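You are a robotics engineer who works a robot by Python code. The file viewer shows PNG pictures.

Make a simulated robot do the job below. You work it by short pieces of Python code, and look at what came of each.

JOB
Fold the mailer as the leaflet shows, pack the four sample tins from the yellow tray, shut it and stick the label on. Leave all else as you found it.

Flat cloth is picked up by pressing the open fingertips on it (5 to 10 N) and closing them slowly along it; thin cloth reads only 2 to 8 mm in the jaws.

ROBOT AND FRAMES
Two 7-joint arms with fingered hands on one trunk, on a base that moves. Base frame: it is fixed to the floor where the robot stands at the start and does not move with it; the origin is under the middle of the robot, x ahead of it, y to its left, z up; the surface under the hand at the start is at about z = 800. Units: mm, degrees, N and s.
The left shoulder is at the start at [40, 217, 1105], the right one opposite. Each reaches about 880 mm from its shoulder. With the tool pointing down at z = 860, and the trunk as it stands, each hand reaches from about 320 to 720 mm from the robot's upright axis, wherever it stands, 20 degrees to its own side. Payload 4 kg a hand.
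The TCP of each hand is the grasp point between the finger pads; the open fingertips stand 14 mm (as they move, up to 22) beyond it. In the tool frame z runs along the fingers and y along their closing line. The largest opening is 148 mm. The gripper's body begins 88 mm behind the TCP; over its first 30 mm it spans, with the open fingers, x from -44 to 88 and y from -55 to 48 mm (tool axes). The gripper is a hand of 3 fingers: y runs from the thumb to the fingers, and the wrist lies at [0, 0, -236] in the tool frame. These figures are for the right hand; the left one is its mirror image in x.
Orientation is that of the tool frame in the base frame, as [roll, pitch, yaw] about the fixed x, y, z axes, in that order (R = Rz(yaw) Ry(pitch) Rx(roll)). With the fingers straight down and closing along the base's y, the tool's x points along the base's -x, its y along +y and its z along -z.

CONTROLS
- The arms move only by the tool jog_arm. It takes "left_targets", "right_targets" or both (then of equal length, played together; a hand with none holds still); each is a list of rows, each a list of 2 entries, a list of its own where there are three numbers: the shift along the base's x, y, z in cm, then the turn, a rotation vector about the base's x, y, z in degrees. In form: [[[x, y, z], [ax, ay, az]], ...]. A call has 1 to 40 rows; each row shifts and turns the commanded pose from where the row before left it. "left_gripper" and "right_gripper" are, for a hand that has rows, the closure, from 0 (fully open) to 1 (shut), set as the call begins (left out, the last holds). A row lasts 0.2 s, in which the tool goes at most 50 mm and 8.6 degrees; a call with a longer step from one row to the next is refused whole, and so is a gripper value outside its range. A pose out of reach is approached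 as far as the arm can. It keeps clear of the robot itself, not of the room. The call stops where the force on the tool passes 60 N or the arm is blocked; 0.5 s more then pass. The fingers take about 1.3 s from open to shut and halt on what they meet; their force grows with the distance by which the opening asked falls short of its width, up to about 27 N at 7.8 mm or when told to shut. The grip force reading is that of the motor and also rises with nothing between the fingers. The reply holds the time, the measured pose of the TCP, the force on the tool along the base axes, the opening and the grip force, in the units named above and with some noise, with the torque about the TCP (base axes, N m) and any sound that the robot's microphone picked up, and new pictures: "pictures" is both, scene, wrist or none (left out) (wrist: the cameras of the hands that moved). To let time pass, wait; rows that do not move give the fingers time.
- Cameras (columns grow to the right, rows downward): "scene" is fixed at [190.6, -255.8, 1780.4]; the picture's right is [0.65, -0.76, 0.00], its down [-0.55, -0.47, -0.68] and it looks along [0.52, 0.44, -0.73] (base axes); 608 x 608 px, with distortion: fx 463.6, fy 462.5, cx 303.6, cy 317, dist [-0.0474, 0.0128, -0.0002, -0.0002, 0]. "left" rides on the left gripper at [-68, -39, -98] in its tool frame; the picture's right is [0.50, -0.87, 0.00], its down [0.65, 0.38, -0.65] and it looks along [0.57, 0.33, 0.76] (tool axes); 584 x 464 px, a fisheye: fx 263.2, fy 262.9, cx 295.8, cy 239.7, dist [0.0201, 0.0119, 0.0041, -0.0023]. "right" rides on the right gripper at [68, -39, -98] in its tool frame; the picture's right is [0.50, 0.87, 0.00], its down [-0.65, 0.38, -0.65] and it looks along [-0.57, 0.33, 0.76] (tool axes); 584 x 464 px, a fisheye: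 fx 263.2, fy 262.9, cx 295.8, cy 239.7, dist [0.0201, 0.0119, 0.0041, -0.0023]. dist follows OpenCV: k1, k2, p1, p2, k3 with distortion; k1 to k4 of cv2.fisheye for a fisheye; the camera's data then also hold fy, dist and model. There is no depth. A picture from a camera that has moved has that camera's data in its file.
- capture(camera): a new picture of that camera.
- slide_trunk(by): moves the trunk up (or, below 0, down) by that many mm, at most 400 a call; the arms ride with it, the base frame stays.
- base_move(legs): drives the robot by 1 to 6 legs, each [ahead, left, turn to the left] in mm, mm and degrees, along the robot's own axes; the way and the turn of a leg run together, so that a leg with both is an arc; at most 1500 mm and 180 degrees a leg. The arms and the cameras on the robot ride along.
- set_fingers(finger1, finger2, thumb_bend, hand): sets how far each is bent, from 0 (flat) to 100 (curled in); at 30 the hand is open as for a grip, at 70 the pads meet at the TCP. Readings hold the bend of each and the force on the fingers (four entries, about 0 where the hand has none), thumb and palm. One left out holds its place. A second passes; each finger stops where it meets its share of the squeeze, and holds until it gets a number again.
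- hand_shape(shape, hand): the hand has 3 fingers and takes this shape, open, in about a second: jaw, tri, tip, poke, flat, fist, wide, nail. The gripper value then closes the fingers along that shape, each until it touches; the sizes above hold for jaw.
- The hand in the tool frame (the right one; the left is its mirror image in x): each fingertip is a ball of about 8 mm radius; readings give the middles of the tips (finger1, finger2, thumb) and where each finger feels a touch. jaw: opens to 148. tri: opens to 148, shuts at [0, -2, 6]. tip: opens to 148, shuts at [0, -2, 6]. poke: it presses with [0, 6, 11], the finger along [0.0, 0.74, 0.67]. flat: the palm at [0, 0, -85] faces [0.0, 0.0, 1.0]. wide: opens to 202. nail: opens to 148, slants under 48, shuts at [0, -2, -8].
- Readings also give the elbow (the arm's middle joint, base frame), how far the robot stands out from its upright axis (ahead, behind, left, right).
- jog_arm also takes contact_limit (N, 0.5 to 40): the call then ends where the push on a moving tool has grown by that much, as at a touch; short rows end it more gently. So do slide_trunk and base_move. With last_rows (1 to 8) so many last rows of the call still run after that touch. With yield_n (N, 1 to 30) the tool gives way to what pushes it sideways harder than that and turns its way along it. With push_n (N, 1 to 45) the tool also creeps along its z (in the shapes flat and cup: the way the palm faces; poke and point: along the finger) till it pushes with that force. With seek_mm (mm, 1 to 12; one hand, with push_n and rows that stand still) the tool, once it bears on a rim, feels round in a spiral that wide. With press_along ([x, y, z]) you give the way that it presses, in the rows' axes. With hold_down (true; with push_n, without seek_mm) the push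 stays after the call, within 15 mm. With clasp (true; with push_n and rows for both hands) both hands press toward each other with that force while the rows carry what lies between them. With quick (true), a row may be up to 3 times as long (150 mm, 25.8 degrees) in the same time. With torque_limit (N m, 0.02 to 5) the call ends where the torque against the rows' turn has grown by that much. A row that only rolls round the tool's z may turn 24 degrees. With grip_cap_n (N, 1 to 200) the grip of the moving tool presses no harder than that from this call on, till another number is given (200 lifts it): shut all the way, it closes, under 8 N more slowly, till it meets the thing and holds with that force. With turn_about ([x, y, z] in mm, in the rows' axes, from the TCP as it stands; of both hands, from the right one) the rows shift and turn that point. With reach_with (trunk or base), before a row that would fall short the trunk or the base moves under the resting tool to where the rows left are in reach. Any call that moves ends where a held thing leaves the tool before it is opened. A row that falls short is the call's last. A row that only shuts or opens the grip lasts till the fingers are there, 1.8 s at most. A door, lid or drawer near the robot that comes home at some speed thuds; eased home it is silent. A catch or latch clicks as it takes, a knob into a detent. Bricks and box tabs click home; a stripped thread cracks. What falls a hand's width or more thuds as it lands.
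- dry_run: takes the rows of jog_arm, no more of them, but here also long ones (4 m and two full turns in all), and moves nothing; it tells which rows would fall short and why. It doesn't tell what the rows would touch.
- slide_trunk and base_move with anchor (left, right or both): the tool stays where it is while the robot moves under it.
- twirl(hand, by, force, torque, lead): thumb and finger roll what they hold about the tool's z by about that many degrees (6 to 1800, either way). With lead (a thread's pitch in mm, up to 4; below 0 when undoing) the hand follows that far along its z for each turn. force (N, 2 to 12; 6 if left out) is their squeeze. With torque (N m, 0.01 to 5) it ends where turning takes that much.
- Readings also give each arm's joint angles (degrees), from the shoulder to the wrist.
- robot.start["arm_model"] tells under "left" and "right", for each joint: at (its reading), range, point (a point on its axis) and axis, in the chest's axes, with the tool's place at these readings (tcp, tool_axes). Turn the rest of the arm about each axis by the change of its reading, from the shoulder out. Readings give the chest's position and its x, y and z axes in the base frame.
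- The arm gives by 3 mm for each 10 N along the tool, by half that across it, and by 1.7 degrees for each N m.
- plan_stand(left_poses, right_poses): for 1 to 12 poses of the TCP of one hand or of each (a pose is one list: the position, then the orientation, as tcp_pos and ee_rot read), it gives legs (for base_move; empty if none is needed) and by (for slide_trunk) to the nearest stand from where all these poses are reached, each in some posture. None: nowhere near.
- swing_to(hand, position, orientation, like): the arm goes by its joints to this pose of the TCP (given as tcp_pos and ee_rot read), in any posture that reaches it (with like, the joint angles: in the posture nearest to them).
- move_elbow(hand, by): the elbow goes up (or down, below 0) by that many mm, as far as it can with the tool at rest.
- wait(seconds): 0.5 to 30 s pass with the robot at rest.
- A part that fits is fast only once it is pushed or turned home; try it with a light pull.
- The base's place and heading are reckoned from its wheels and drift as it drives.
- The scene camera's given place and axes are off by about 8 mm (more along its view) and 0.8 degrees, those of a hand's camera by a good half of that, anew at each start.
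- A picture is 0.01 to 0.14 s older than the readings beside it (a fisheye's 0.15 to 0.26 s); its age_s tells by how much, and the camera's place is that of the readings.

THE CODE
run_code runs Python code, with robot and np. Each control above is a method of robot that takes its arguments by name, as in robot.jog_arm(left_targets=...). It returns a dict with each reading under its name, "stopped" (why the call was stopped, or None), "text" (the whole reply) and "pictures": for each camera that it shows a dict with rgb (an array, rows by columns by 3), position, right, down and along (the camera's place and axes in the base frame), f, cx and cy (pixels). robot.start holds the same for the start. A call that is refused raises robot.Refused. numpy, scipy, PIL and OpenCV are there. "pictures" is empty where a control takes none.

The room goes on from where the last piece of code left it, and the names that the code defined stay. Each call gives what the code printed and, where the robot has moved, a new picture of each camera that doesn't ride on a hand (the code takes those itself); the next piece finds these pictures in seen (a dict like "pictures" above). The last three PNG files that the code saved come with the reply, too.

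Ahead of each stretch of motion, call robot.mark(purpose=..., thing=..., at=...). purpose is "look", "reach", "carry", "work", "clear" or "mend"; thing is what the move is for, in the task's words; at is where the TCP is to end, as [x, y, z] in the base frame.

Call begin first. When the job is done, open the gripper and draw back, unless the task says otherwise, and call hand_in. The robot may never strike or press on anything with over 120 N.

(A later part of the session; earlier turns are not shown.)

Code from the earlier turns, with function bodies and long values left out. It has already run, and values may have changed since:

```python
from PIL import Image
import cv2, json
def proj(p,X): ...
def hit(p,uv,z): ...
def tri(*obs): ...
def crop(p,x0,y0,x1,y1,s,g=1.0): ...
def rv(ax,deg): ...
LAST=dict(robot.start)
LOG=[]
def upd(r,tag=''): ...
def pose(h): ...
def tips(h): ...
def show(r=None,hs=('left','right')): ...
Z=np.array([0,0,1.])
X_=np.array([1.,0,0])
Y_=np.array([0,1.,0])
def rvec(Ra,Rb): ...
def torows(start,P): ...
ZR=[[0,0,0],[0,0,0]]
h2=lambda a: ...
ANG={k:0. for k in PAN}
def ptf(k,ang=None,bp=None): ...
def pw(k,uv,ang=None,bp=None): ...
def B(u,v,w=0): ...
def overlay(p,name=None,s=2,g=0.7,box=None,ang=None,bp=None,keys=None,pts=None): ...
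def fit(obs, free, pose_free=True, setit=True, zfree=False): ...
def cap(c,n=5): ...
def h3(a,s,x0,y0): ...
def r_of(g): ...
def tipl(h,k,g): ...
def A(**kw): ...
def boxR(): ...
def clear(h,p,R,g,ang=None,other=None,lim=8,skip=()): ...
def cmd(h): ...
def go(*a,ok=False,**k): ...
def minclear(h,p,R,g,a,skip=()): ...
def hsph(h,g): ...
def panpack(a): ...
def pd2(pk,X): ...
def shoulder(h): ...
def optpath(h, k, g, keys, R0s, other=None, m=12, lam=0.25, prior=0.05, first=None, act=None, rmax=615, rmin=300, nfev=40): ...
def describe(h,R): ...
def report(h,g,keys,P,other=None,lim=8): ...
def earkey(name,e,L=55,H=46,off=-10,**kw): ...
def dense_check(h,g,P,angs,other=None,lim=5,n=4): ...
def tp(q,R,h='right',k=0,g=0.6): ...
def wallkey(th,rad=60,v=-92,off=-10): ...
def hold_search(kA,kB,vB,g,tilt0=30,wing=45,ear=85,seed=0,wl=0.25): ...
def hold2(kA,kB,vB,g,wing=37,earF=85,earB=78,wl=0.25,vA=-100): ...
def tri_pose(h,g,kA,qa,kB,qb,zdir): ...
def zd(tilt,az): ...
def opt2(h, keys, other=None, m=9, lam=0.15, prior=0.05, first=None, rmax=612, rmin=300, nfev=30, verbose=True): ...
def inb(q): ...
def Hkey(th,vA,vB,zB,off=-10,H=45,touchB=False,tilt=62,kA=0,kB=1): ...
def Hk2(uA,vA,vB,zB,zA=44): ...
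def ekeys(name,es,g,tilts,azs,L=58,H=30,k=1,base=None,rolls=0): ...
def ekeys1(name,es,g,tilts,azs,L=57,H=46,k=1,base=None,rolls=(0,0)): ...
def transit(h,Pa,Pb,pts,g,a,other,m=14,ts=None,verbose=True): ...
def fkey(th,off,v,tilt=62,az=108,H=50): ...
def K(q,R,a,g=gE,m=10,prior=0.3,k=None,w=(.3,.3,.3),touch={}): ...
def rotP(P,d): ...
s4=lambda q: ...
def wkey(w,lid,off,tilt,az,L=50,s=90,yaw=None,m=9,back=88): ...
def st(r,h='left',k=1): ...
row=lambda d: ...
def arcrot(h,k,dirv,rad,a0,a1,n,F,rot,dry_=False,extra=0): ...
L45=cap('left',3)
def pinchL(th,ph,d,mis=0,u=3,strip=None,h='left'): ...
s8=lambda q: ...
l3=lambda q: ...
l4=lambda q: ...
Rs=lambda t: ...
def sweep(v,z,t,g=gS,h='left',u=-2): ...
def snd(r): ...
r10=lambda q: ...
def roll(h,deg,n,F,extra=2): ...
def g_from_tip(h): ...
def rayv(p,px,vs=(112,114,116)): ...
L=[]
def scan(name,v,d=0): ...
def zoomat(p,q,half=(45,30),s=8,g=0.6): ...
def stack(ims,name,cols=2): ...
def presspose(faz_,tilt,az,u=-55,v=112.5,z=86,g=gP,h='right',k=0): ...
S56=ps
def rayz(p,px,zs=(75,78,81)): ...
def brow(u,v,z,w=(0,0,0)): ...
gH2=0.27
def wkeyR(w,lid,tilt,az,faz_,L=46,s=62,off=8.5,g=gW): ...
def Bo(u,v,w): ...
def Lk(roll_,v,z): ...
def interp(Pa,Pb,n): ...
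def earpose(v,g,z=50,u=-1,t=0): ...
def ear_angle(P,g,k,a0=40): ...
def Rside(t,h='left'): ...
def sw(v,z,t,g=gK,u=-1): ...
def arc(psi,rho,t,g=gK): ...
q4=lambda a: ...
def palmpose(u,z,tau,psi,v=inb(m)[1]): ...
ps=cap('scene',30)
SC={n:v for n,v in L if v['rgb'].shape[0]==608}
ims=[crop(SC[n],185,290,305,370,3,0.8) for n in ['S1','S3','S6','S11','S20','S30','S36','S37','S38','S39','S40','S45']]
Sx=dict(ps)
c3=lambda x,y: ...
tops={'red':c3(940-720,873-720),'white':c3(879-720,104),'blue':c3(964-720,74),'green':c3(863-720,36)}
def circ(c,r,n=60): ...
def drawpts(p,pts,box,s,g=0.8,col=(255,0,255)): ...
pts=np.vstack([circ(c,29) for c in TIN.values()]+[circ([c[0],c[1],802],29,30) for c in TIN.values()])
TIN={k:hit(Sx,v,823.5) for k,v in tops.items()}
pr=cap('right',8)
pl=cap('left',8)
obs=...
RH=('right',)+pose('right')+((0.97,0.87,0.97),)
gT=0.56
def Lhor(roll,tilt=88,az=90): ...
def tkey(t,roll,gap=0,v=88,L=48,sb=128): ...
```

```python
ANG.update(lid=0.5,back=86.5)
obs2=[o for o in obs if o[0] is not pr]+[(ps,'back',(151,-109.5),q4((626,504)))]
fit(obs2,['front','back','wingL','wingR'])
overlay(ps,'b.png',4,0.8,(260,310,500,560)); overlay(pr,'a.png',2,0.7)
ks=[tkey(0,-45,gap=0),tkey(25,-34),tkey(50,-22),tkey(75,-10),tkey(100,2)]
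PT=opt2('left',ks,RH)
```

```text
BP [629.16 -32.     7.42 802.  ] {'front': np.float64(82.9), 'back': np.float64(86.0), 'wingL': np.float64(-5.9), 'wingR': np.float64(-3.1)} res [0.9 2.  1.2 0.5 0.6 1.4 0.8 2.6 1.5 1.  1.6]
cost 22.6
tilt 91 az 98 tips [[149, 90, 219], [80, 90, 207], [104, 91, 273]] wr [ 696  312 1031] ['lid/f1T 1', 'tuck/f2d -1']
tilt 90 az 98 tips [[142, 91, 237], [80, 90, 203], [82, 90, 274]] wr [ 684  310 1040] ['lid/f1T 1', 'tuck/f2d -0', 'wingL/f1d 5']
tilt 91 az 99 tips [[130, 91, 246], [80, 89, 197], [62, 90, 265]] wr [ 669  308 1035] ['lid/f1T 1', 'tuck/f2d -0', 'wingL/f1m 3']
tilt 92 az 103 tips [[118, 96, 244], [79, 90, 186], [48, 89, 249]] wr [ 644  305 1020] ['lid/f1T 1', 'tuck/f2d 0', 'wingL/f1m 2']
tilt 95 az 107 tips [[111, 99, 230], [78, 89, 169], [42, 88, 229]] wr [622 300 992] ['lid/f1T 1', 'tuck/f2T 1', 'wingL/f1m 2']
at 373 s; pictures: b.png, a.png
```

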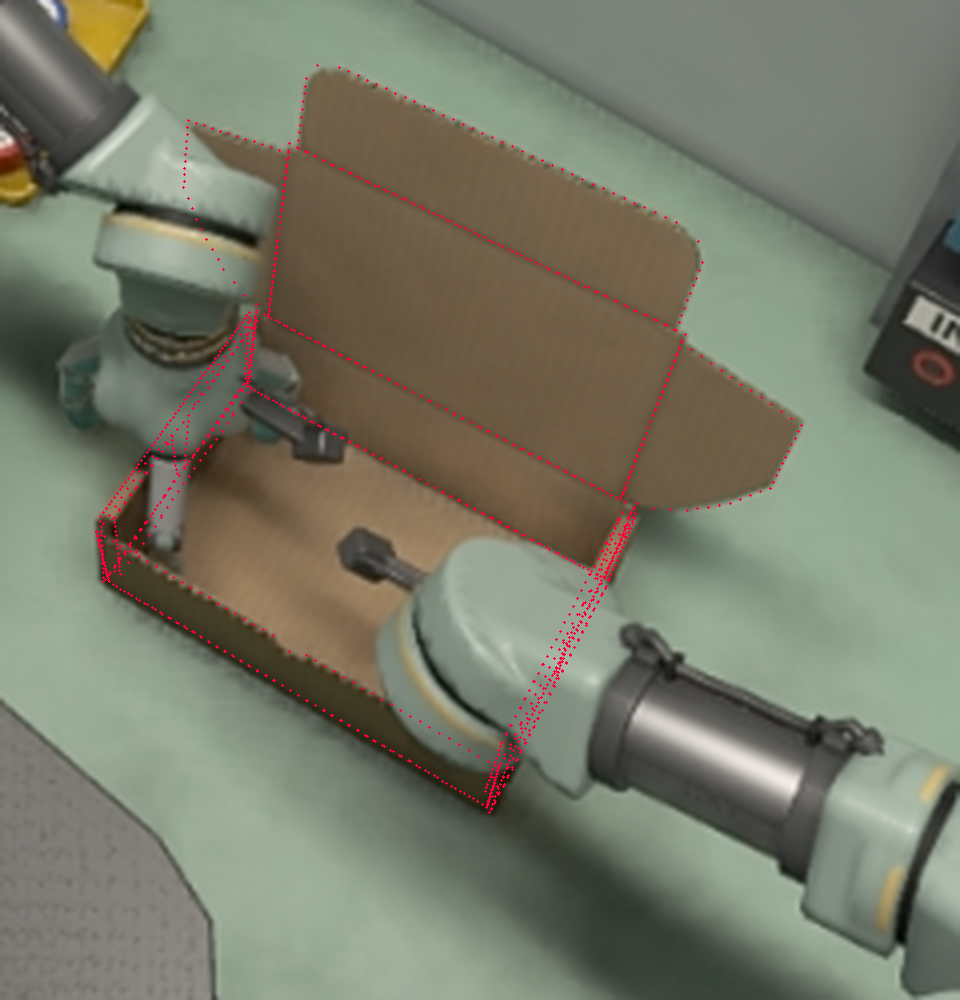

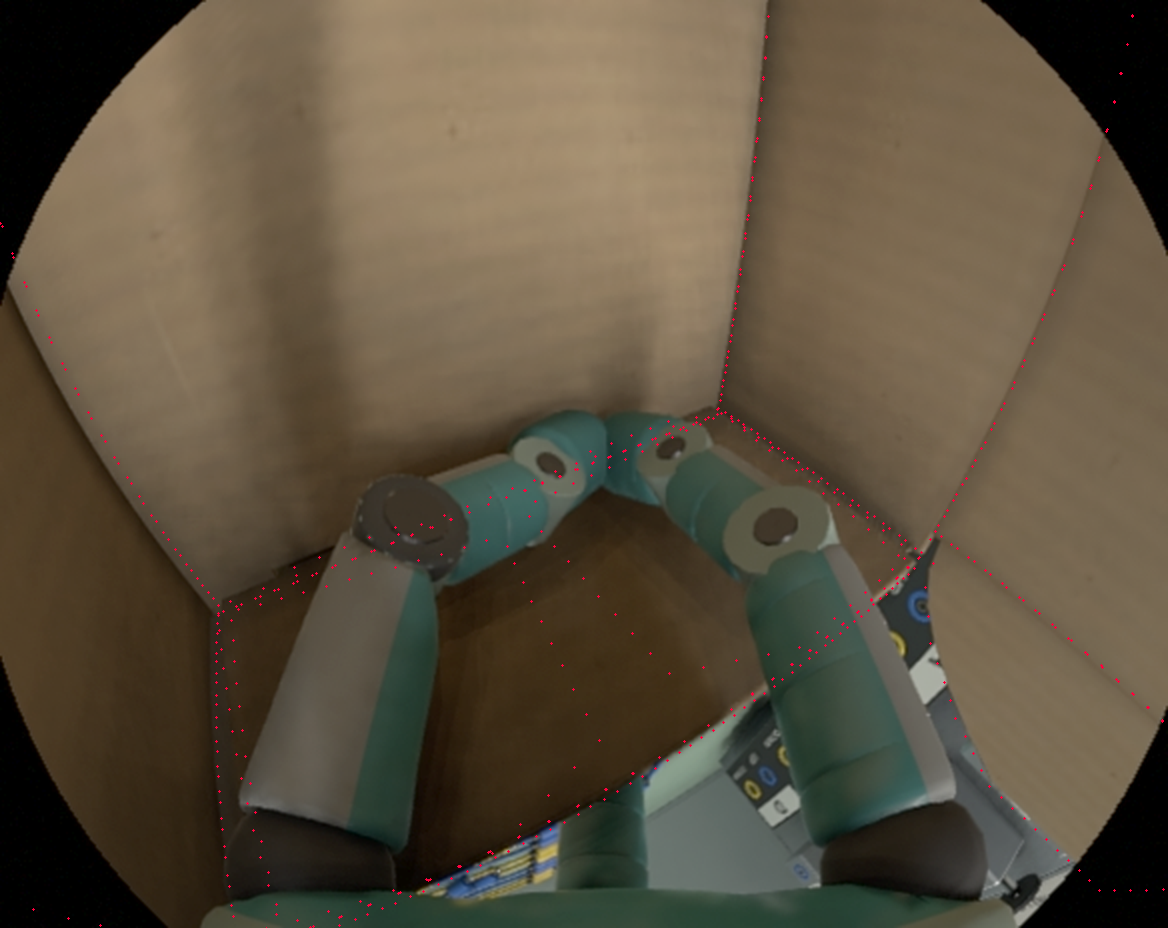

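```python
vv=boxR()@Y_; uu=boxR()@X_
def wkeyL(w,back,lid,roll,az=90,gap=0,L=48,s=92,tilt=85):
    a=A(wingL=w,lid=lid,back=back,tuck=50); q=pw('wingL',(151+s,109.5+L,-10.5-gap),a); R=Lhor(roll,tilt,az); Rp,_=ptf('wingL',a)
    return dict(a=a,g=gT,t=[(0,q,np.diag([0.4,1.0,2.5])@Rp.T)],touch={'wingL':[0]},init=tp(q,R,'left',0,gT),prior=0.12,m=9)
ks=[wkeyL(-5,86,0.5,-15,85,gap=7),wkeyL(15,89,2,-18,85),wkeyL(45,89,2,-20,88),wkeyL(75,88,1,-20,95),wkeyL(100,87,0.5,-20,100)]
PWL=opt2('left',ks,RH,first=PT[-1][1])
# approach to the tuck
Rin=rv(PT[0][1][:,2],-17)@PT[0][1]; mid=PT[0][0]+PT[0][1]@(tipl('left',1,gT)+tipl('left',2,gT))/2
Pin=(mid-Rin@(tipl('left',1,gT)+tipl('left',2,gT))/2,Rin); print([inb(Pin[0]+Rin@tipl('left',k,gT)).round() for k in range(3)],clear('left',*Pin,gT,A(),RH,8))
Pl=pose('left'); Pc=cmd('left')
app=[(Pl[0]+Z*30-vv*3,Pl[1]),(Pl[0]+Z*82+vv*6,Pl[1]),(B(8,190,135),Lhor(-12,30)),(B(50,222,195),Lhor(-35,62)),(Pin[0]+vv*100+Z*2,Pin[1]),(Pin[0]+vv*40,Pin[1])]
dense_check('left',[gH2,gH2,gH2,.4,gT,gT,gT,gT,gT],[Pl]+app+[Pin,PT[0]],A(),RH,8)
tr=[(PT[-1][0]+vv*12+Z*14,PT[-1][1]),(PT[-1][0]+vv*50+Z*10+uu*4,PT[-1][1]),(PWL[0][0]+uu*6+Z*18,PWL[0][1]),PWL[0]]
dense_check('left',gT,[PT[-1]]+tr,[A(tuck=100),A(tuck=80),A(tuck=50),A(tuck=50),A(tuck=50)],RH,8)
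print(robot.dry_run(left_targets=torows(Pc,app+[Pin]+PT+tr+PWL[1:]))['text'])
```

```text
cost 4.0
tilt 89 az 100 tips [[108, 156, 166], [64, 155, 111], [39, 152, 176]] wr [636 368 958] []
tilt 87 az 98 tips [[73, 159, 167], [24, 161, 117], [5, 157, 185]] wr [609 369 972] ['wingL/f0T 1']
tilt 86 az 99 tips [[49, 151, 167], [-3, 153, 119], [-18, 148, 188]] wr [582 357 978] ['wingL/f0T 1']
tilt 85 az 102 tips [[36, 132, 168], [-17, 132, 122], [-30, 125, 191]] wr [561 333 982] ['wingL/f0T 0']
tilt 85 az 104 tips [[34, 112, 169], [-19, 109, 124], [-31, 102, 192]] wr [552 308 984] ['wingL/f0T 0']
[array([141.,  90., 204.]), array([ 71.,  90., 212.]), array([113.,  91., 268.])] ['wingL/body 8']
{'1:stripL/f2T': 7.0, '1:inL/f2T': 7.0, '6:wingL/body': 8.0, '7:lid/f1T': 1.0, '7:tuck/f2d': -1.0, '7:wingL/body': 7.0, '7:wingL/f1d': 7.0}
{'0:lid/f1T': 1.0, '0:tuck/f2T': -0.0, '0:wingL/f1m': 2.0, '0:tuck/f2d': -3.0, '0:wingL/f1d': 2.0, '1:lid/f1T': 1.0, '1:tuck/f2T': -5.0, '1:wingL/f1T': 0.0, '2:wingL/f1T': 3.0, '3:wingL/f0T': 7.0}
every row is in reach
left fingertips at the last pose, as now bent (base frame): [[668.0, 86.0, 975.0], [590.0, 75.0, 907.0], [571.0, 59.0, 1011.0]]
at 373 s; pictures: scene
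```

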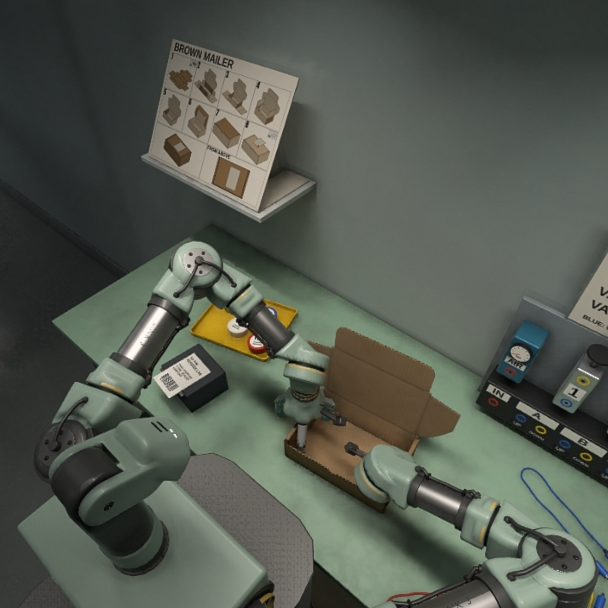

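```python
robot.mark(purpose='work',thing='hold the mailer down by its right wall',at=pose('right')[0].round().tolist())
r=upd(robot.jog_arm(right_targets=[ZR]*3,push_n=32,press_along=[0,0,-1],hold_down=True)); show(r,('right',)); print([inb(t).round(1).tolist() for t in tips('right')])
robot.mark(purpose='reach',thing='lid tuck',at=Pin[0].round().tolist())
Pc=(cmd('left')[0],Rside(-3,'left')); print(rvec(Pc[1],pose('left')[1]))
r=go(left=app[:2],start={'left':Pc},step=32); print(LAST['left_finger forces'])
r=go(left=app[2:],step=40,astep=7.5,lg=gT,still=1); show(r)
pl=cap('left',6); ps=cap('scene'); overlay(pl,'a.png',2,0.7,pts=list(tips('left'))); overlay(ps,'b.png',4,0.8,(220,280,500,560))
```

```text
stopped: None | clock 373.5
right p [661.5, -138.1, 817.5] rot [151.4, -13.4, 70.8] F [-7.2, 0.1, 29.9] T [-0.15, 0.25, 0.08] w 2.1 gf 16.0 ff [0.0, 13.0, 0.0, 0.0, 0.1, 3.0]
   tips [[671.3, -137.4, 813.8], [667.8, -157.8, 818.2], [660.7, -137.8, 812.0]] q [91.1, 36.7, -110.7, 129.2, -161.7, 91.3, -82.0] bend [70.0, 65.0, 70.0]
   > left_mean force: [2.99, -1.75, 28.5]
   > left_still pressing with: 30
   > left_touch: [[-57.3, 27.9, 14.5], -, [-4.0, -68.6, 12.9]]
   > right_mean force: [-6.45, 0.03, 25.38]
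   > right_still pressing with: 32
   > right_touch: [-, [-11.5, 10.2, 2.0], -]
   > right joints allow a turn about the tool's z of: [250.0, -130.0]
[[28.2, -110.0, 11.8], [22.1, -129.7, 16.2], [17.7, -108.9, 10.0]]
[-1.2  -0.4  -1.44]
[0.0, 0.0, 0.1, 0.1, 0.0, 0.0]
stopped: None | clock 380.8
left p [719.1, 116.1, 1030.6] rot [-89.1, -6.2, -172.8] F [0.0, -0.2, -0.2] T [-0.02, -0.04, -0.01] w 64.7 gf 0.0 ff [0.1, 0.1, 0.1, 0.1, 0.0, 0.0]
   tips [[753.5, 113.8, 1007.5], [682.8, 105.2, 1013.3], [724.1, 110.9, 1070.9]] q [82.1, 54.3, -92.1, 92.2, -9.3, 52.6, -110.4] bend [53.0, 52.0, 53.0]
right p [662.3, -138.5, 817.6] rot [151.4, -13.3, 70.9] F [-7.7, -1.5, 30.9] T [-0.17, 0.42, 0.12] w 2.5 gf 15.5 ff [0.1, 12.2, 0.0, 0.0, 0.0, 6.8]
   tips [[672.1, -137.8, 813.9], [668.7, -158.2, 818.3], [663.4, -137.9, 812.4]] q [91.4, 36.9, -110.6, 129.5, -161.4, 91.4, -82.1] bend [70.0, 65.0, 70.0]
   > right_still pressing with: 32
   > right_touch: [-, [-12.3, 10.3, 2.3], -]
   > left joints allow a turn about the tool's z of: [90.0, -320.0]
at 381 s; pictures: scene, a.png, b.png
```

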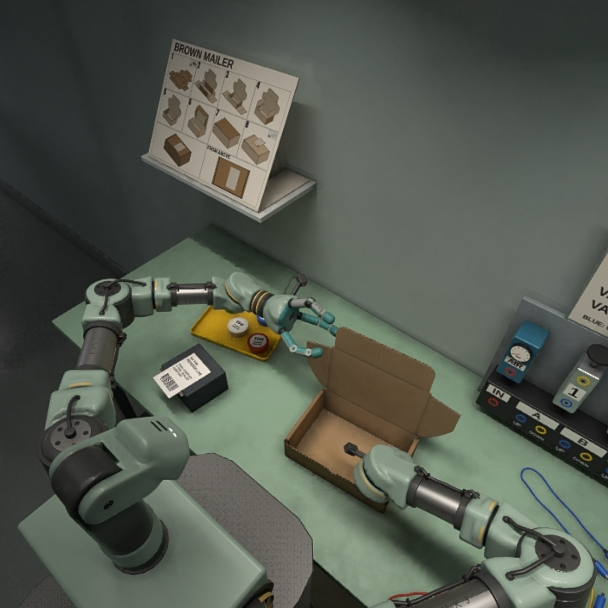

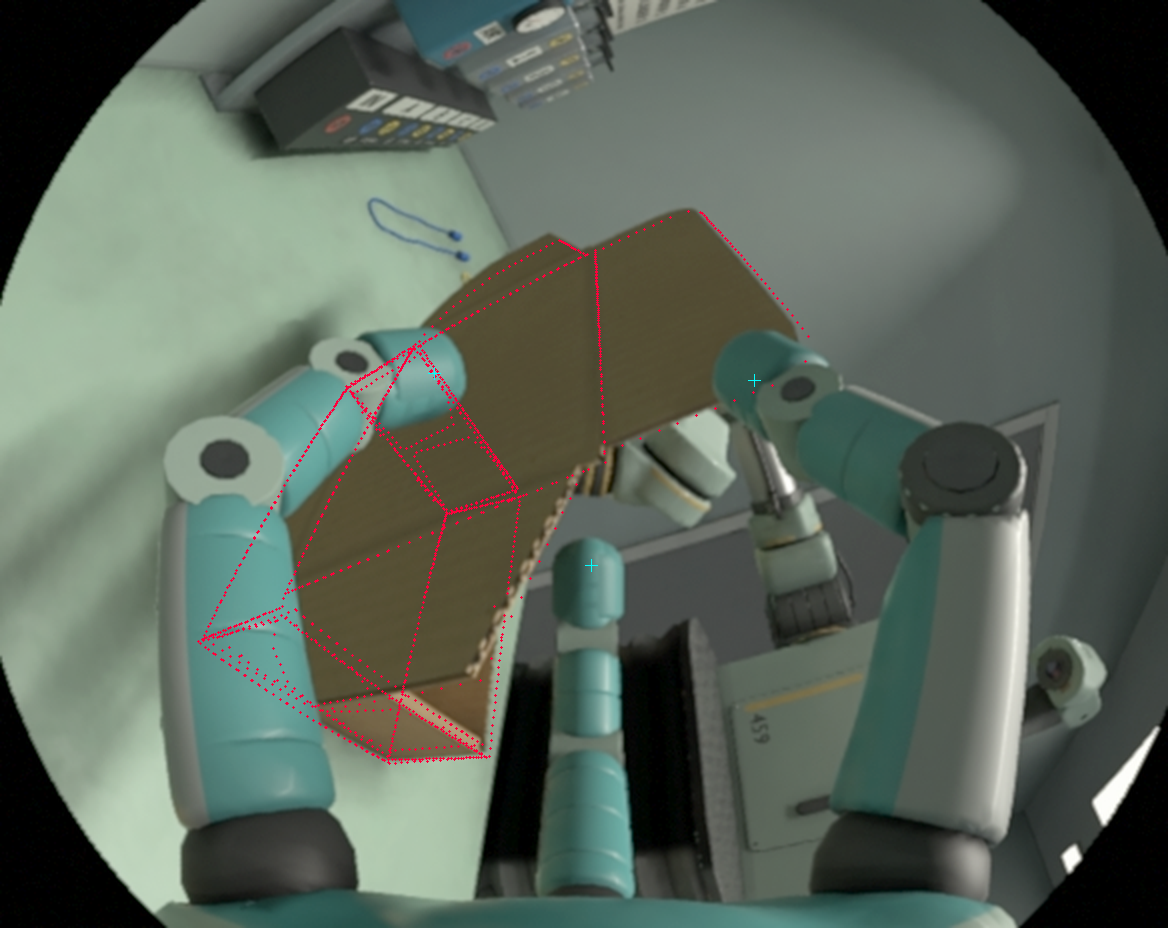

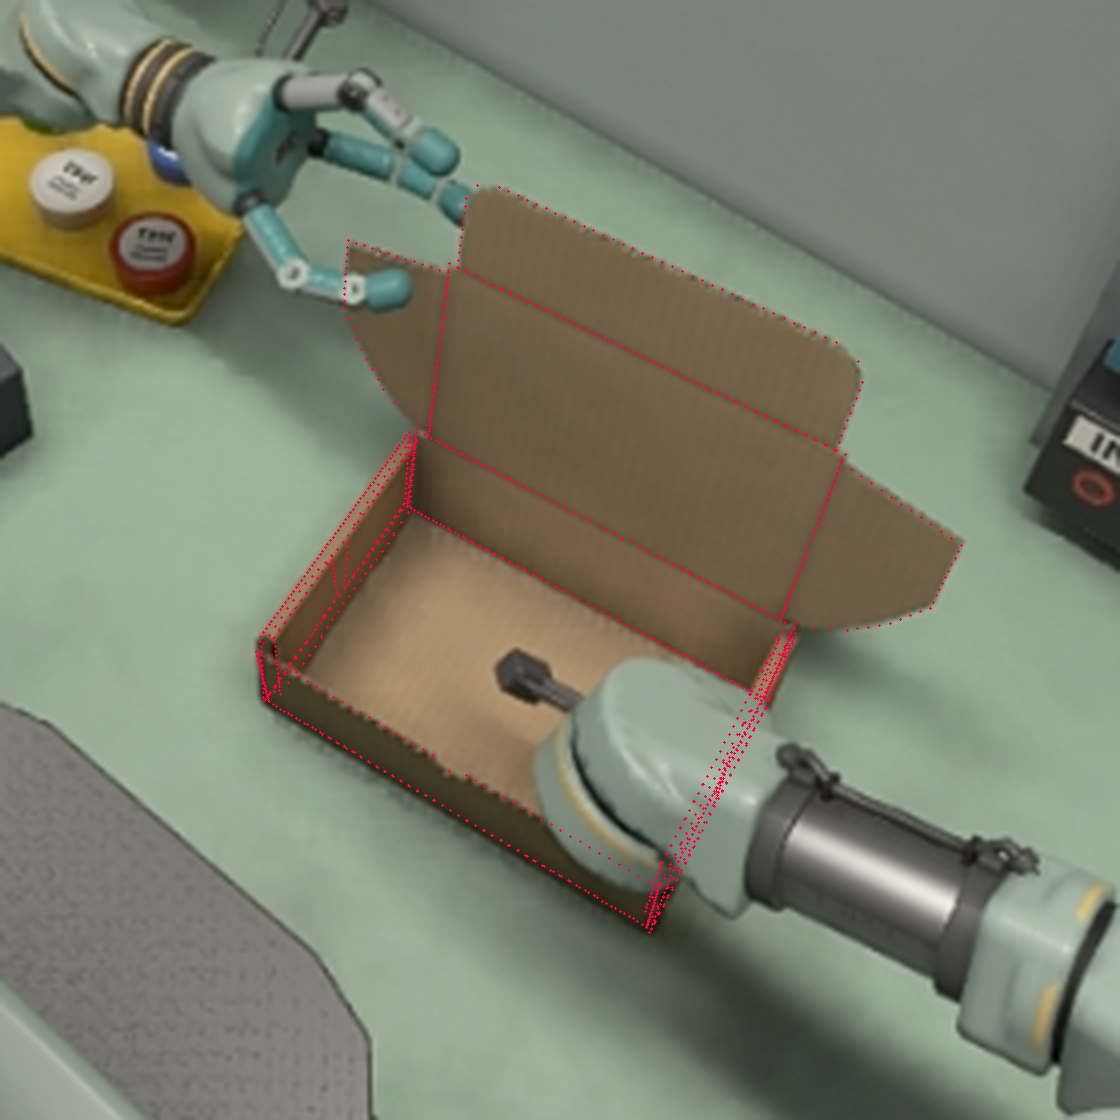

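```python
ims=[crop(p,135,330,245,425,5,0.8) for p in [SC['S45'],Sx0 if 'Sx0' in globals() else SC['S6'],S56,SC['S36'],ps]]
stack(ims,'a.png',2); print(LOG[-1][1]['text'])
```

```text
clock: 380.8
left_tcp_pos: [719.1, 116.1, 1030.6]
left_ee_rot: [-89.1, -6.2, -172.8]
left_force: [0.0, -0.2, -0.2]
left_wrist_torque: [-0.02, -0.04, -0.01]
left_grip_width: 64.7
left_finger_force: 0.0
left_shape: jaw
left_bend: [53.0, 52.0, 53.0]
left_finger forces: [0.1, 0.1, 0.1, 0.1, 0.0, 0.0]
left_fingertips: [[-36.1, 19.4, 6.3], [35.3, 21.3, 5.9], [0.1, -40.4, 6.4]]
left_joint angles: [82.1, 54.3, -92.1, 92.2, -9.3, 52.6, -110.4]
left_elbow: [456.9, 494.8, 1074.2]
right_tcp_pos: [662.3, -138.5, 817.6]
right_ee_rot: [151.4, -13.3, 70.9]
right_force: [-7.7, -1.5, 30.9]
right_still pressing with: 32
right_wrist_torque: [-0.17, 0.42, 0.12]
right_grip_width: 2.5
right_finger_force: 15.5
right_shape: jaw
right_bend: [70.0, 65.0, 70.0]
right_finger forces: [0.1, 12.2, 0.0, 0.0, 0.0, 6.8]
right_fingertips: [[2.9, 5.8, 8.3], [-15.9, 13.1, 2.0], [-0.3, -1.8, 5.0]]
right_touch: [-, [-12.3, 10.3, 2.3], -]
right_joint angles: [91.4, 36.9, -110.6, 129.5, -161.4, 91.4, -82.1]
right_elbow: [529.0, -412.2, 1099.1]
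left joints allow a turn about the tool's z of: [90.0, -320.0]
trunk travel left (down, up): [-277.0, 229.0]
robot x, y, heading: [182.4, -4.0, -0.2]
stands out: [622.0, 276.0, 565.0, 484.0]
chest position: [180.7, 0.9, 1103.8]
chest axes: [[1.0, 0.0001, -0.0002], [-0.0001, 1.0, -0.0013], [0.0002, 0.0013, 1.0]]
at 381 s; pictures: a.png
```

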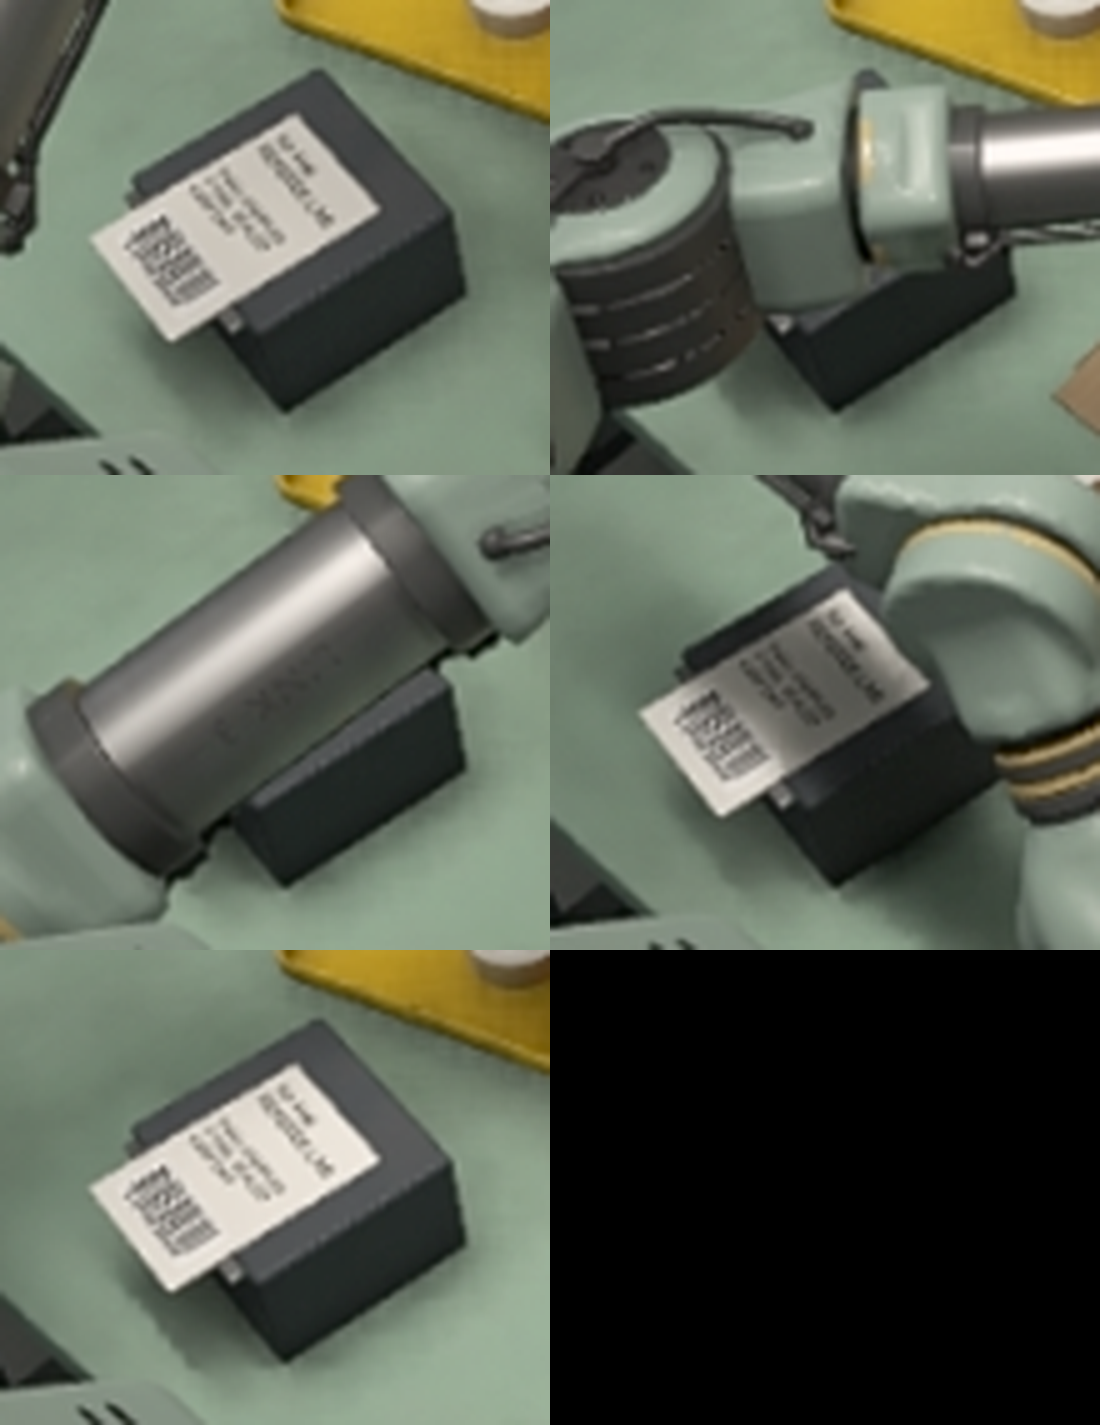

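```python
robot.mark(purpose='work',thing='lid tuck: fold it forward',at=PT[-1][0].round().tolist())
r=go(left=[Pin,PT[0],PT[1],PT[2]],step=14,astep=4.5); print(LAST['left_force'],LAST['left_finger forces'],LAST['right_force'])
assert LAST['left_finger forces'][4]>0.8
r=go(left=PT[3:],step=12,astep=4.5,still=3); print(LAST['left_force'],LAST['left_finger forces'],LAST['right_force'],[inb(t).round().tolist() for t in tips('left')])
pl=cap('left',6); ps=cap('scene'); a1=A(tuck=100); overlay(pl,'a.png',2,0.7,ang=a1,keys=['tuck','lid','wingL','wingR']); overlay(ps,'b.png',4,0.8,(220,280,500,560),ang=a1)
```

```text
[-1.5, -0.1, 2.5] [0.0, 6.2, 0.0, 0.0, 5.6, 0.0] [-7.7, -0.9, 30.9]
[-3.9, 2.8, 8.7] [0.0, 5.5, 0.0, 0.0, 5.7, 0.0] [-6.1, -1.2, 32.9] [[109.0, 101.0, 231.0], [71.0, 90.0, 177.0], [44.0, 88.0, 232.0]]
at 386 s; pictures: scene, a.png, b.png
```

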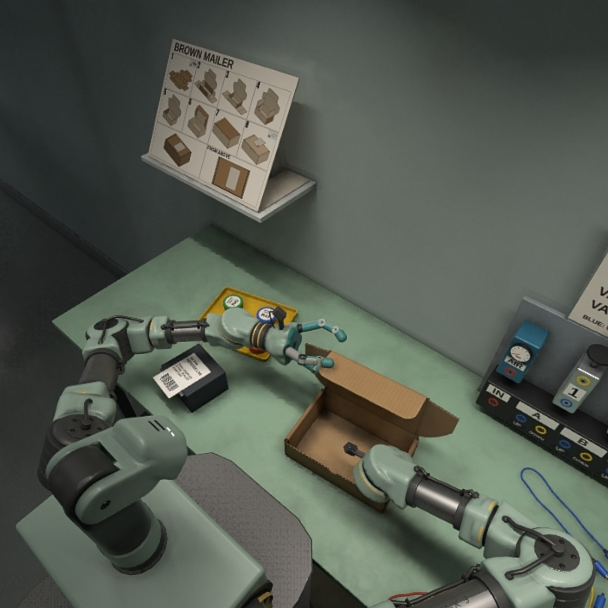

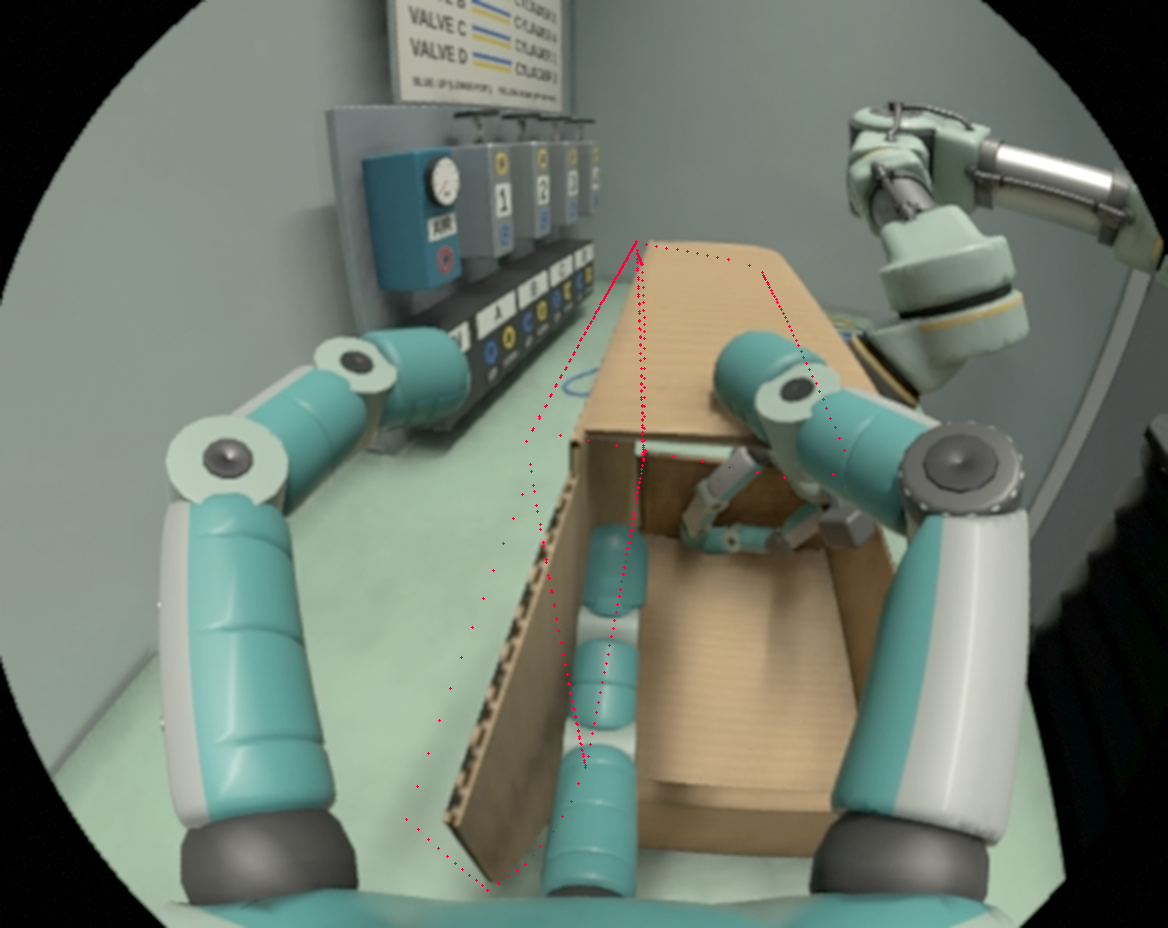

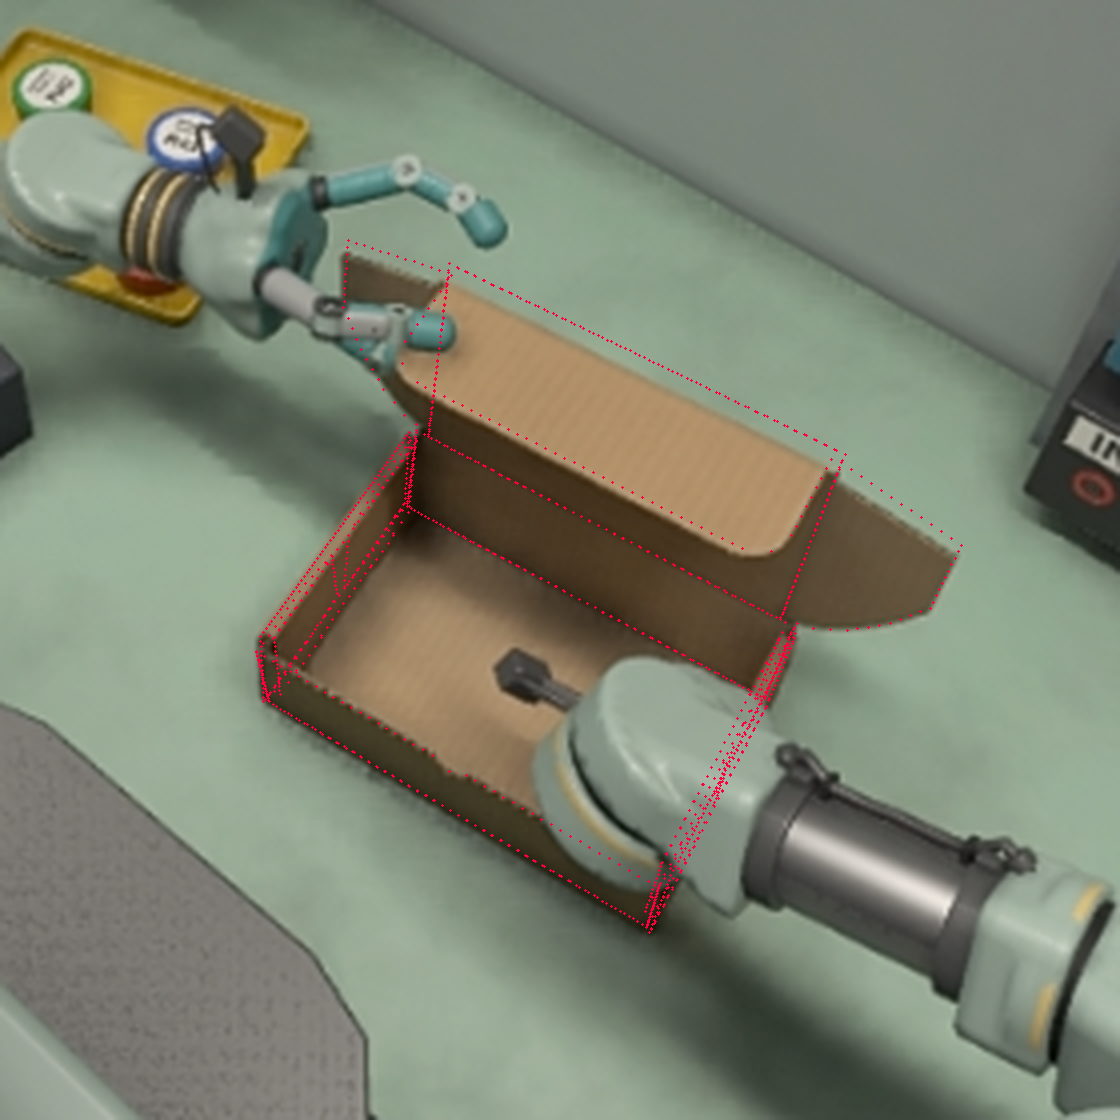

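```python
robot.mark(purpose='reach',thing='left lid wing',at=PWL[0][0].round().tolist())
tr=[(PT[3][0]+vv*6,PT[3][1]),(PT[3][0]+vv*48+Z*6+uu*2,PT[3][1]),(PWL[0][0]+uu*5+Z*20,PWL[0][1]),PWL[0]]
dense_check('left',gT,[PT[-1]]+tr,[A(tuck=100),A(tuck=75),A(tuck=50),A(tuck=50),A(tuck=50)],RH,8)
r=go(left=tr,start={'left':PT[-1]},step=20,astep=5,still=1); print(LAST['left_force'],LAST['left_finger forces'],[inb(t).round().tolist() for t in tips('left')])
pl=cap('left',6); ps=cap('scene'); a1=A(tuck=45); overlay(pl,'a.png',2,0.7,ang=a1,keys=['tuck','lid','wingL','wingR']); overlay(ps,'b.png',4,0.8,(220,280,500,560),ang=a1)
```

```text
{'0:lid/f1T': 1.0, '0:tuck/f2T': 0.0, '0:wingL/f1m': 2.0, '0:wingL/f1d': 2.0, '0:tuck/f2d': 0.0, '1:lid/f1T': 0.0, '1:tuck/f2T': -3.0, '1:wingL/f1d': 1.0, '1:wingL/f1T': 1.0, '2:wingL/f1T': 4.0, '3:wingL/f0T': 7.0}
[-0.8, -0.5, 0.5] [0.1, 0.1, 0.0, 0.0, 0.0, 0.0] [[109.0, 155.0, 166.0], [67.0, 153.0, 110.0], [40.0, 151.0, 175.0]]
at 389 s; pictures: scene, a.png, b.png
```

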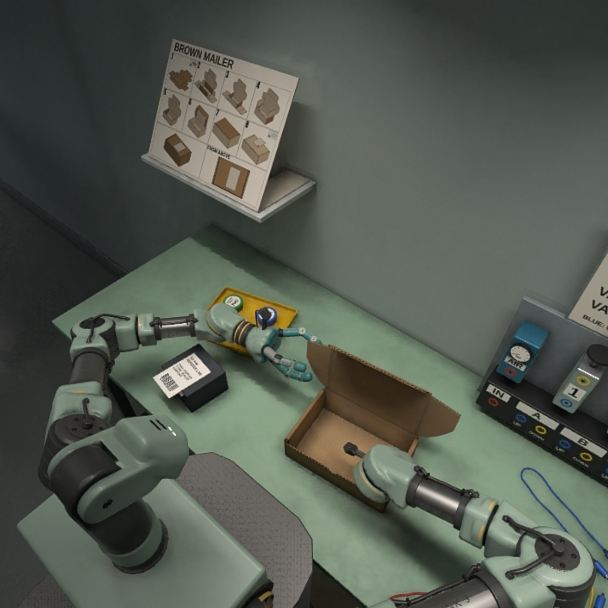

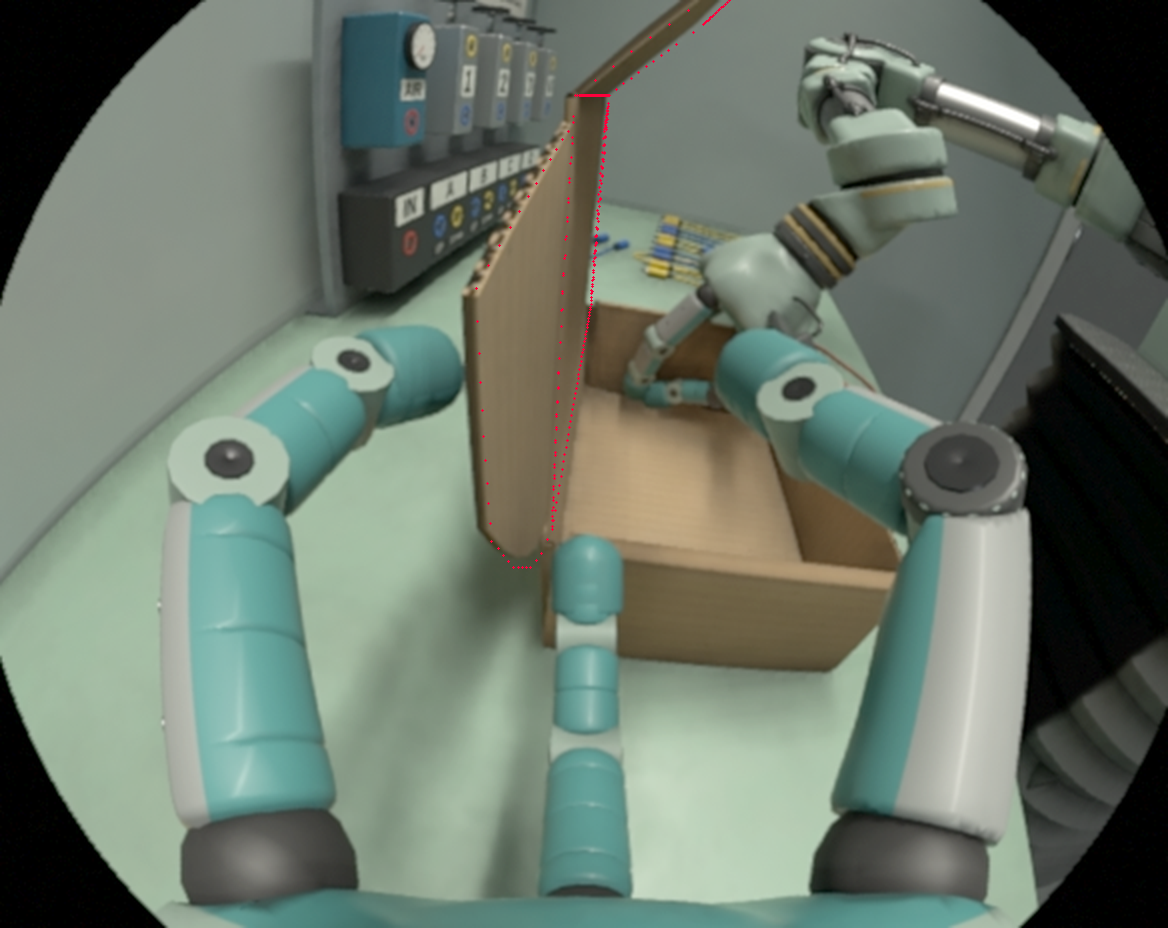

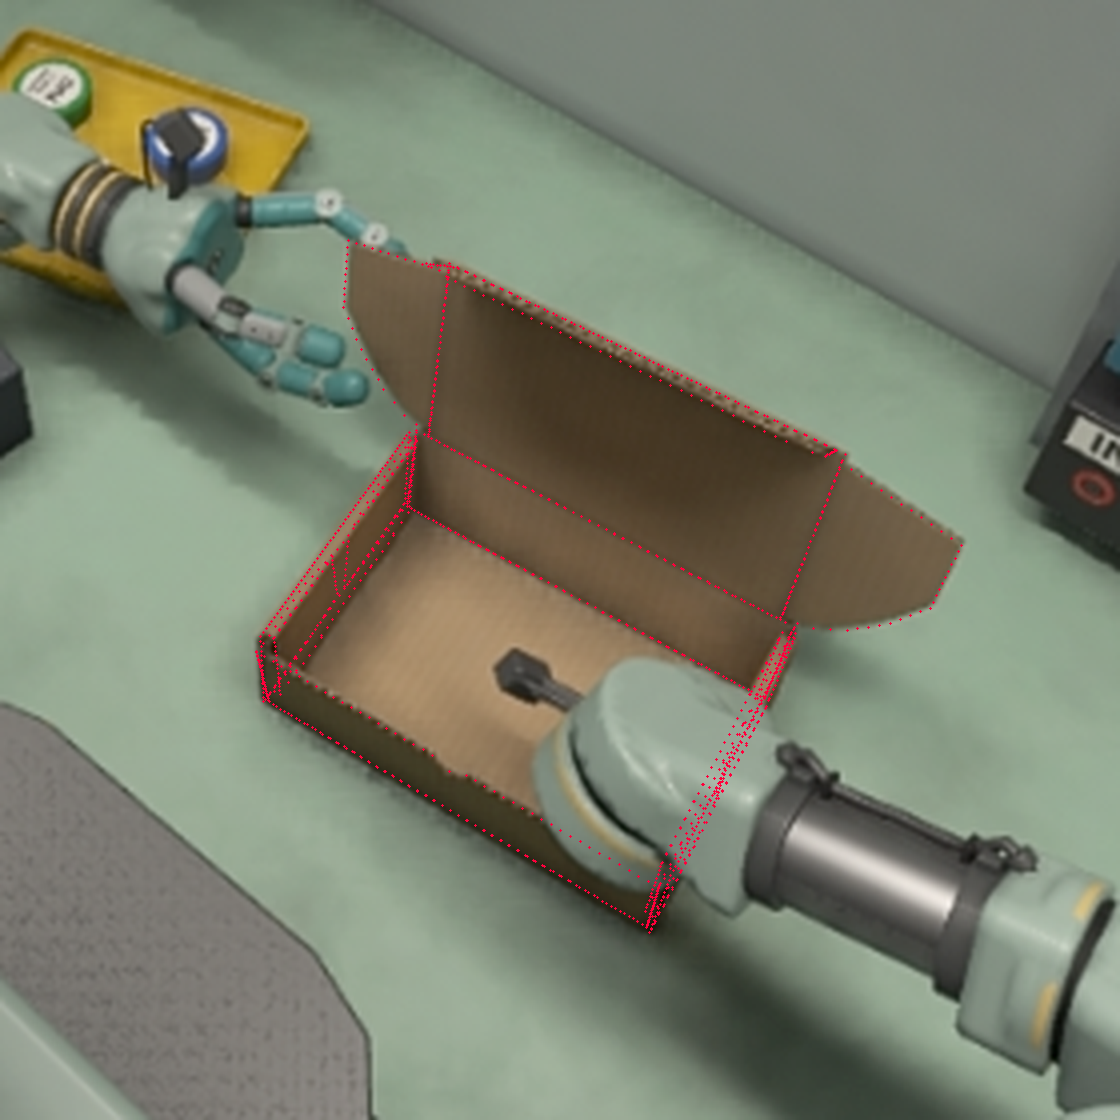

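```python
ANG['tuck']=42
robot.mark(purpose='work',thing='left lid wing: fold it forward',at=PWL[-1][0].round().tolist())
r=go(left=PWL[1:],step=12,astep=4.5,still=4); print(LAST['left_force'],LAST['left_finger forces'],LAST['right_force'],[inb(t).round().tolist() for t in tips('left')])
pl=cap('left',6); ps=cap('scene'); a1=A(wingL=100); overlay(pl,'a.png',2,0.7,ang=a1,keys=['tuck','lid','wingL','wingR']); overlay(ps,'b.png',4,0.8,(220,280,500,560),ang=a1)
```

```text
[-0.5, 2.5, 0.0] [1.9, 0.0, 0.1, 0.0, 0.0, 0.1] [-5.3, -1.0, 33.5] [[34.0, 112.0, 170.0], [-19.0, 110.0, 123.0], [-31.0, 103.0, 192.0]]
at 392 s; pictures: scene, a.png, b.png
```

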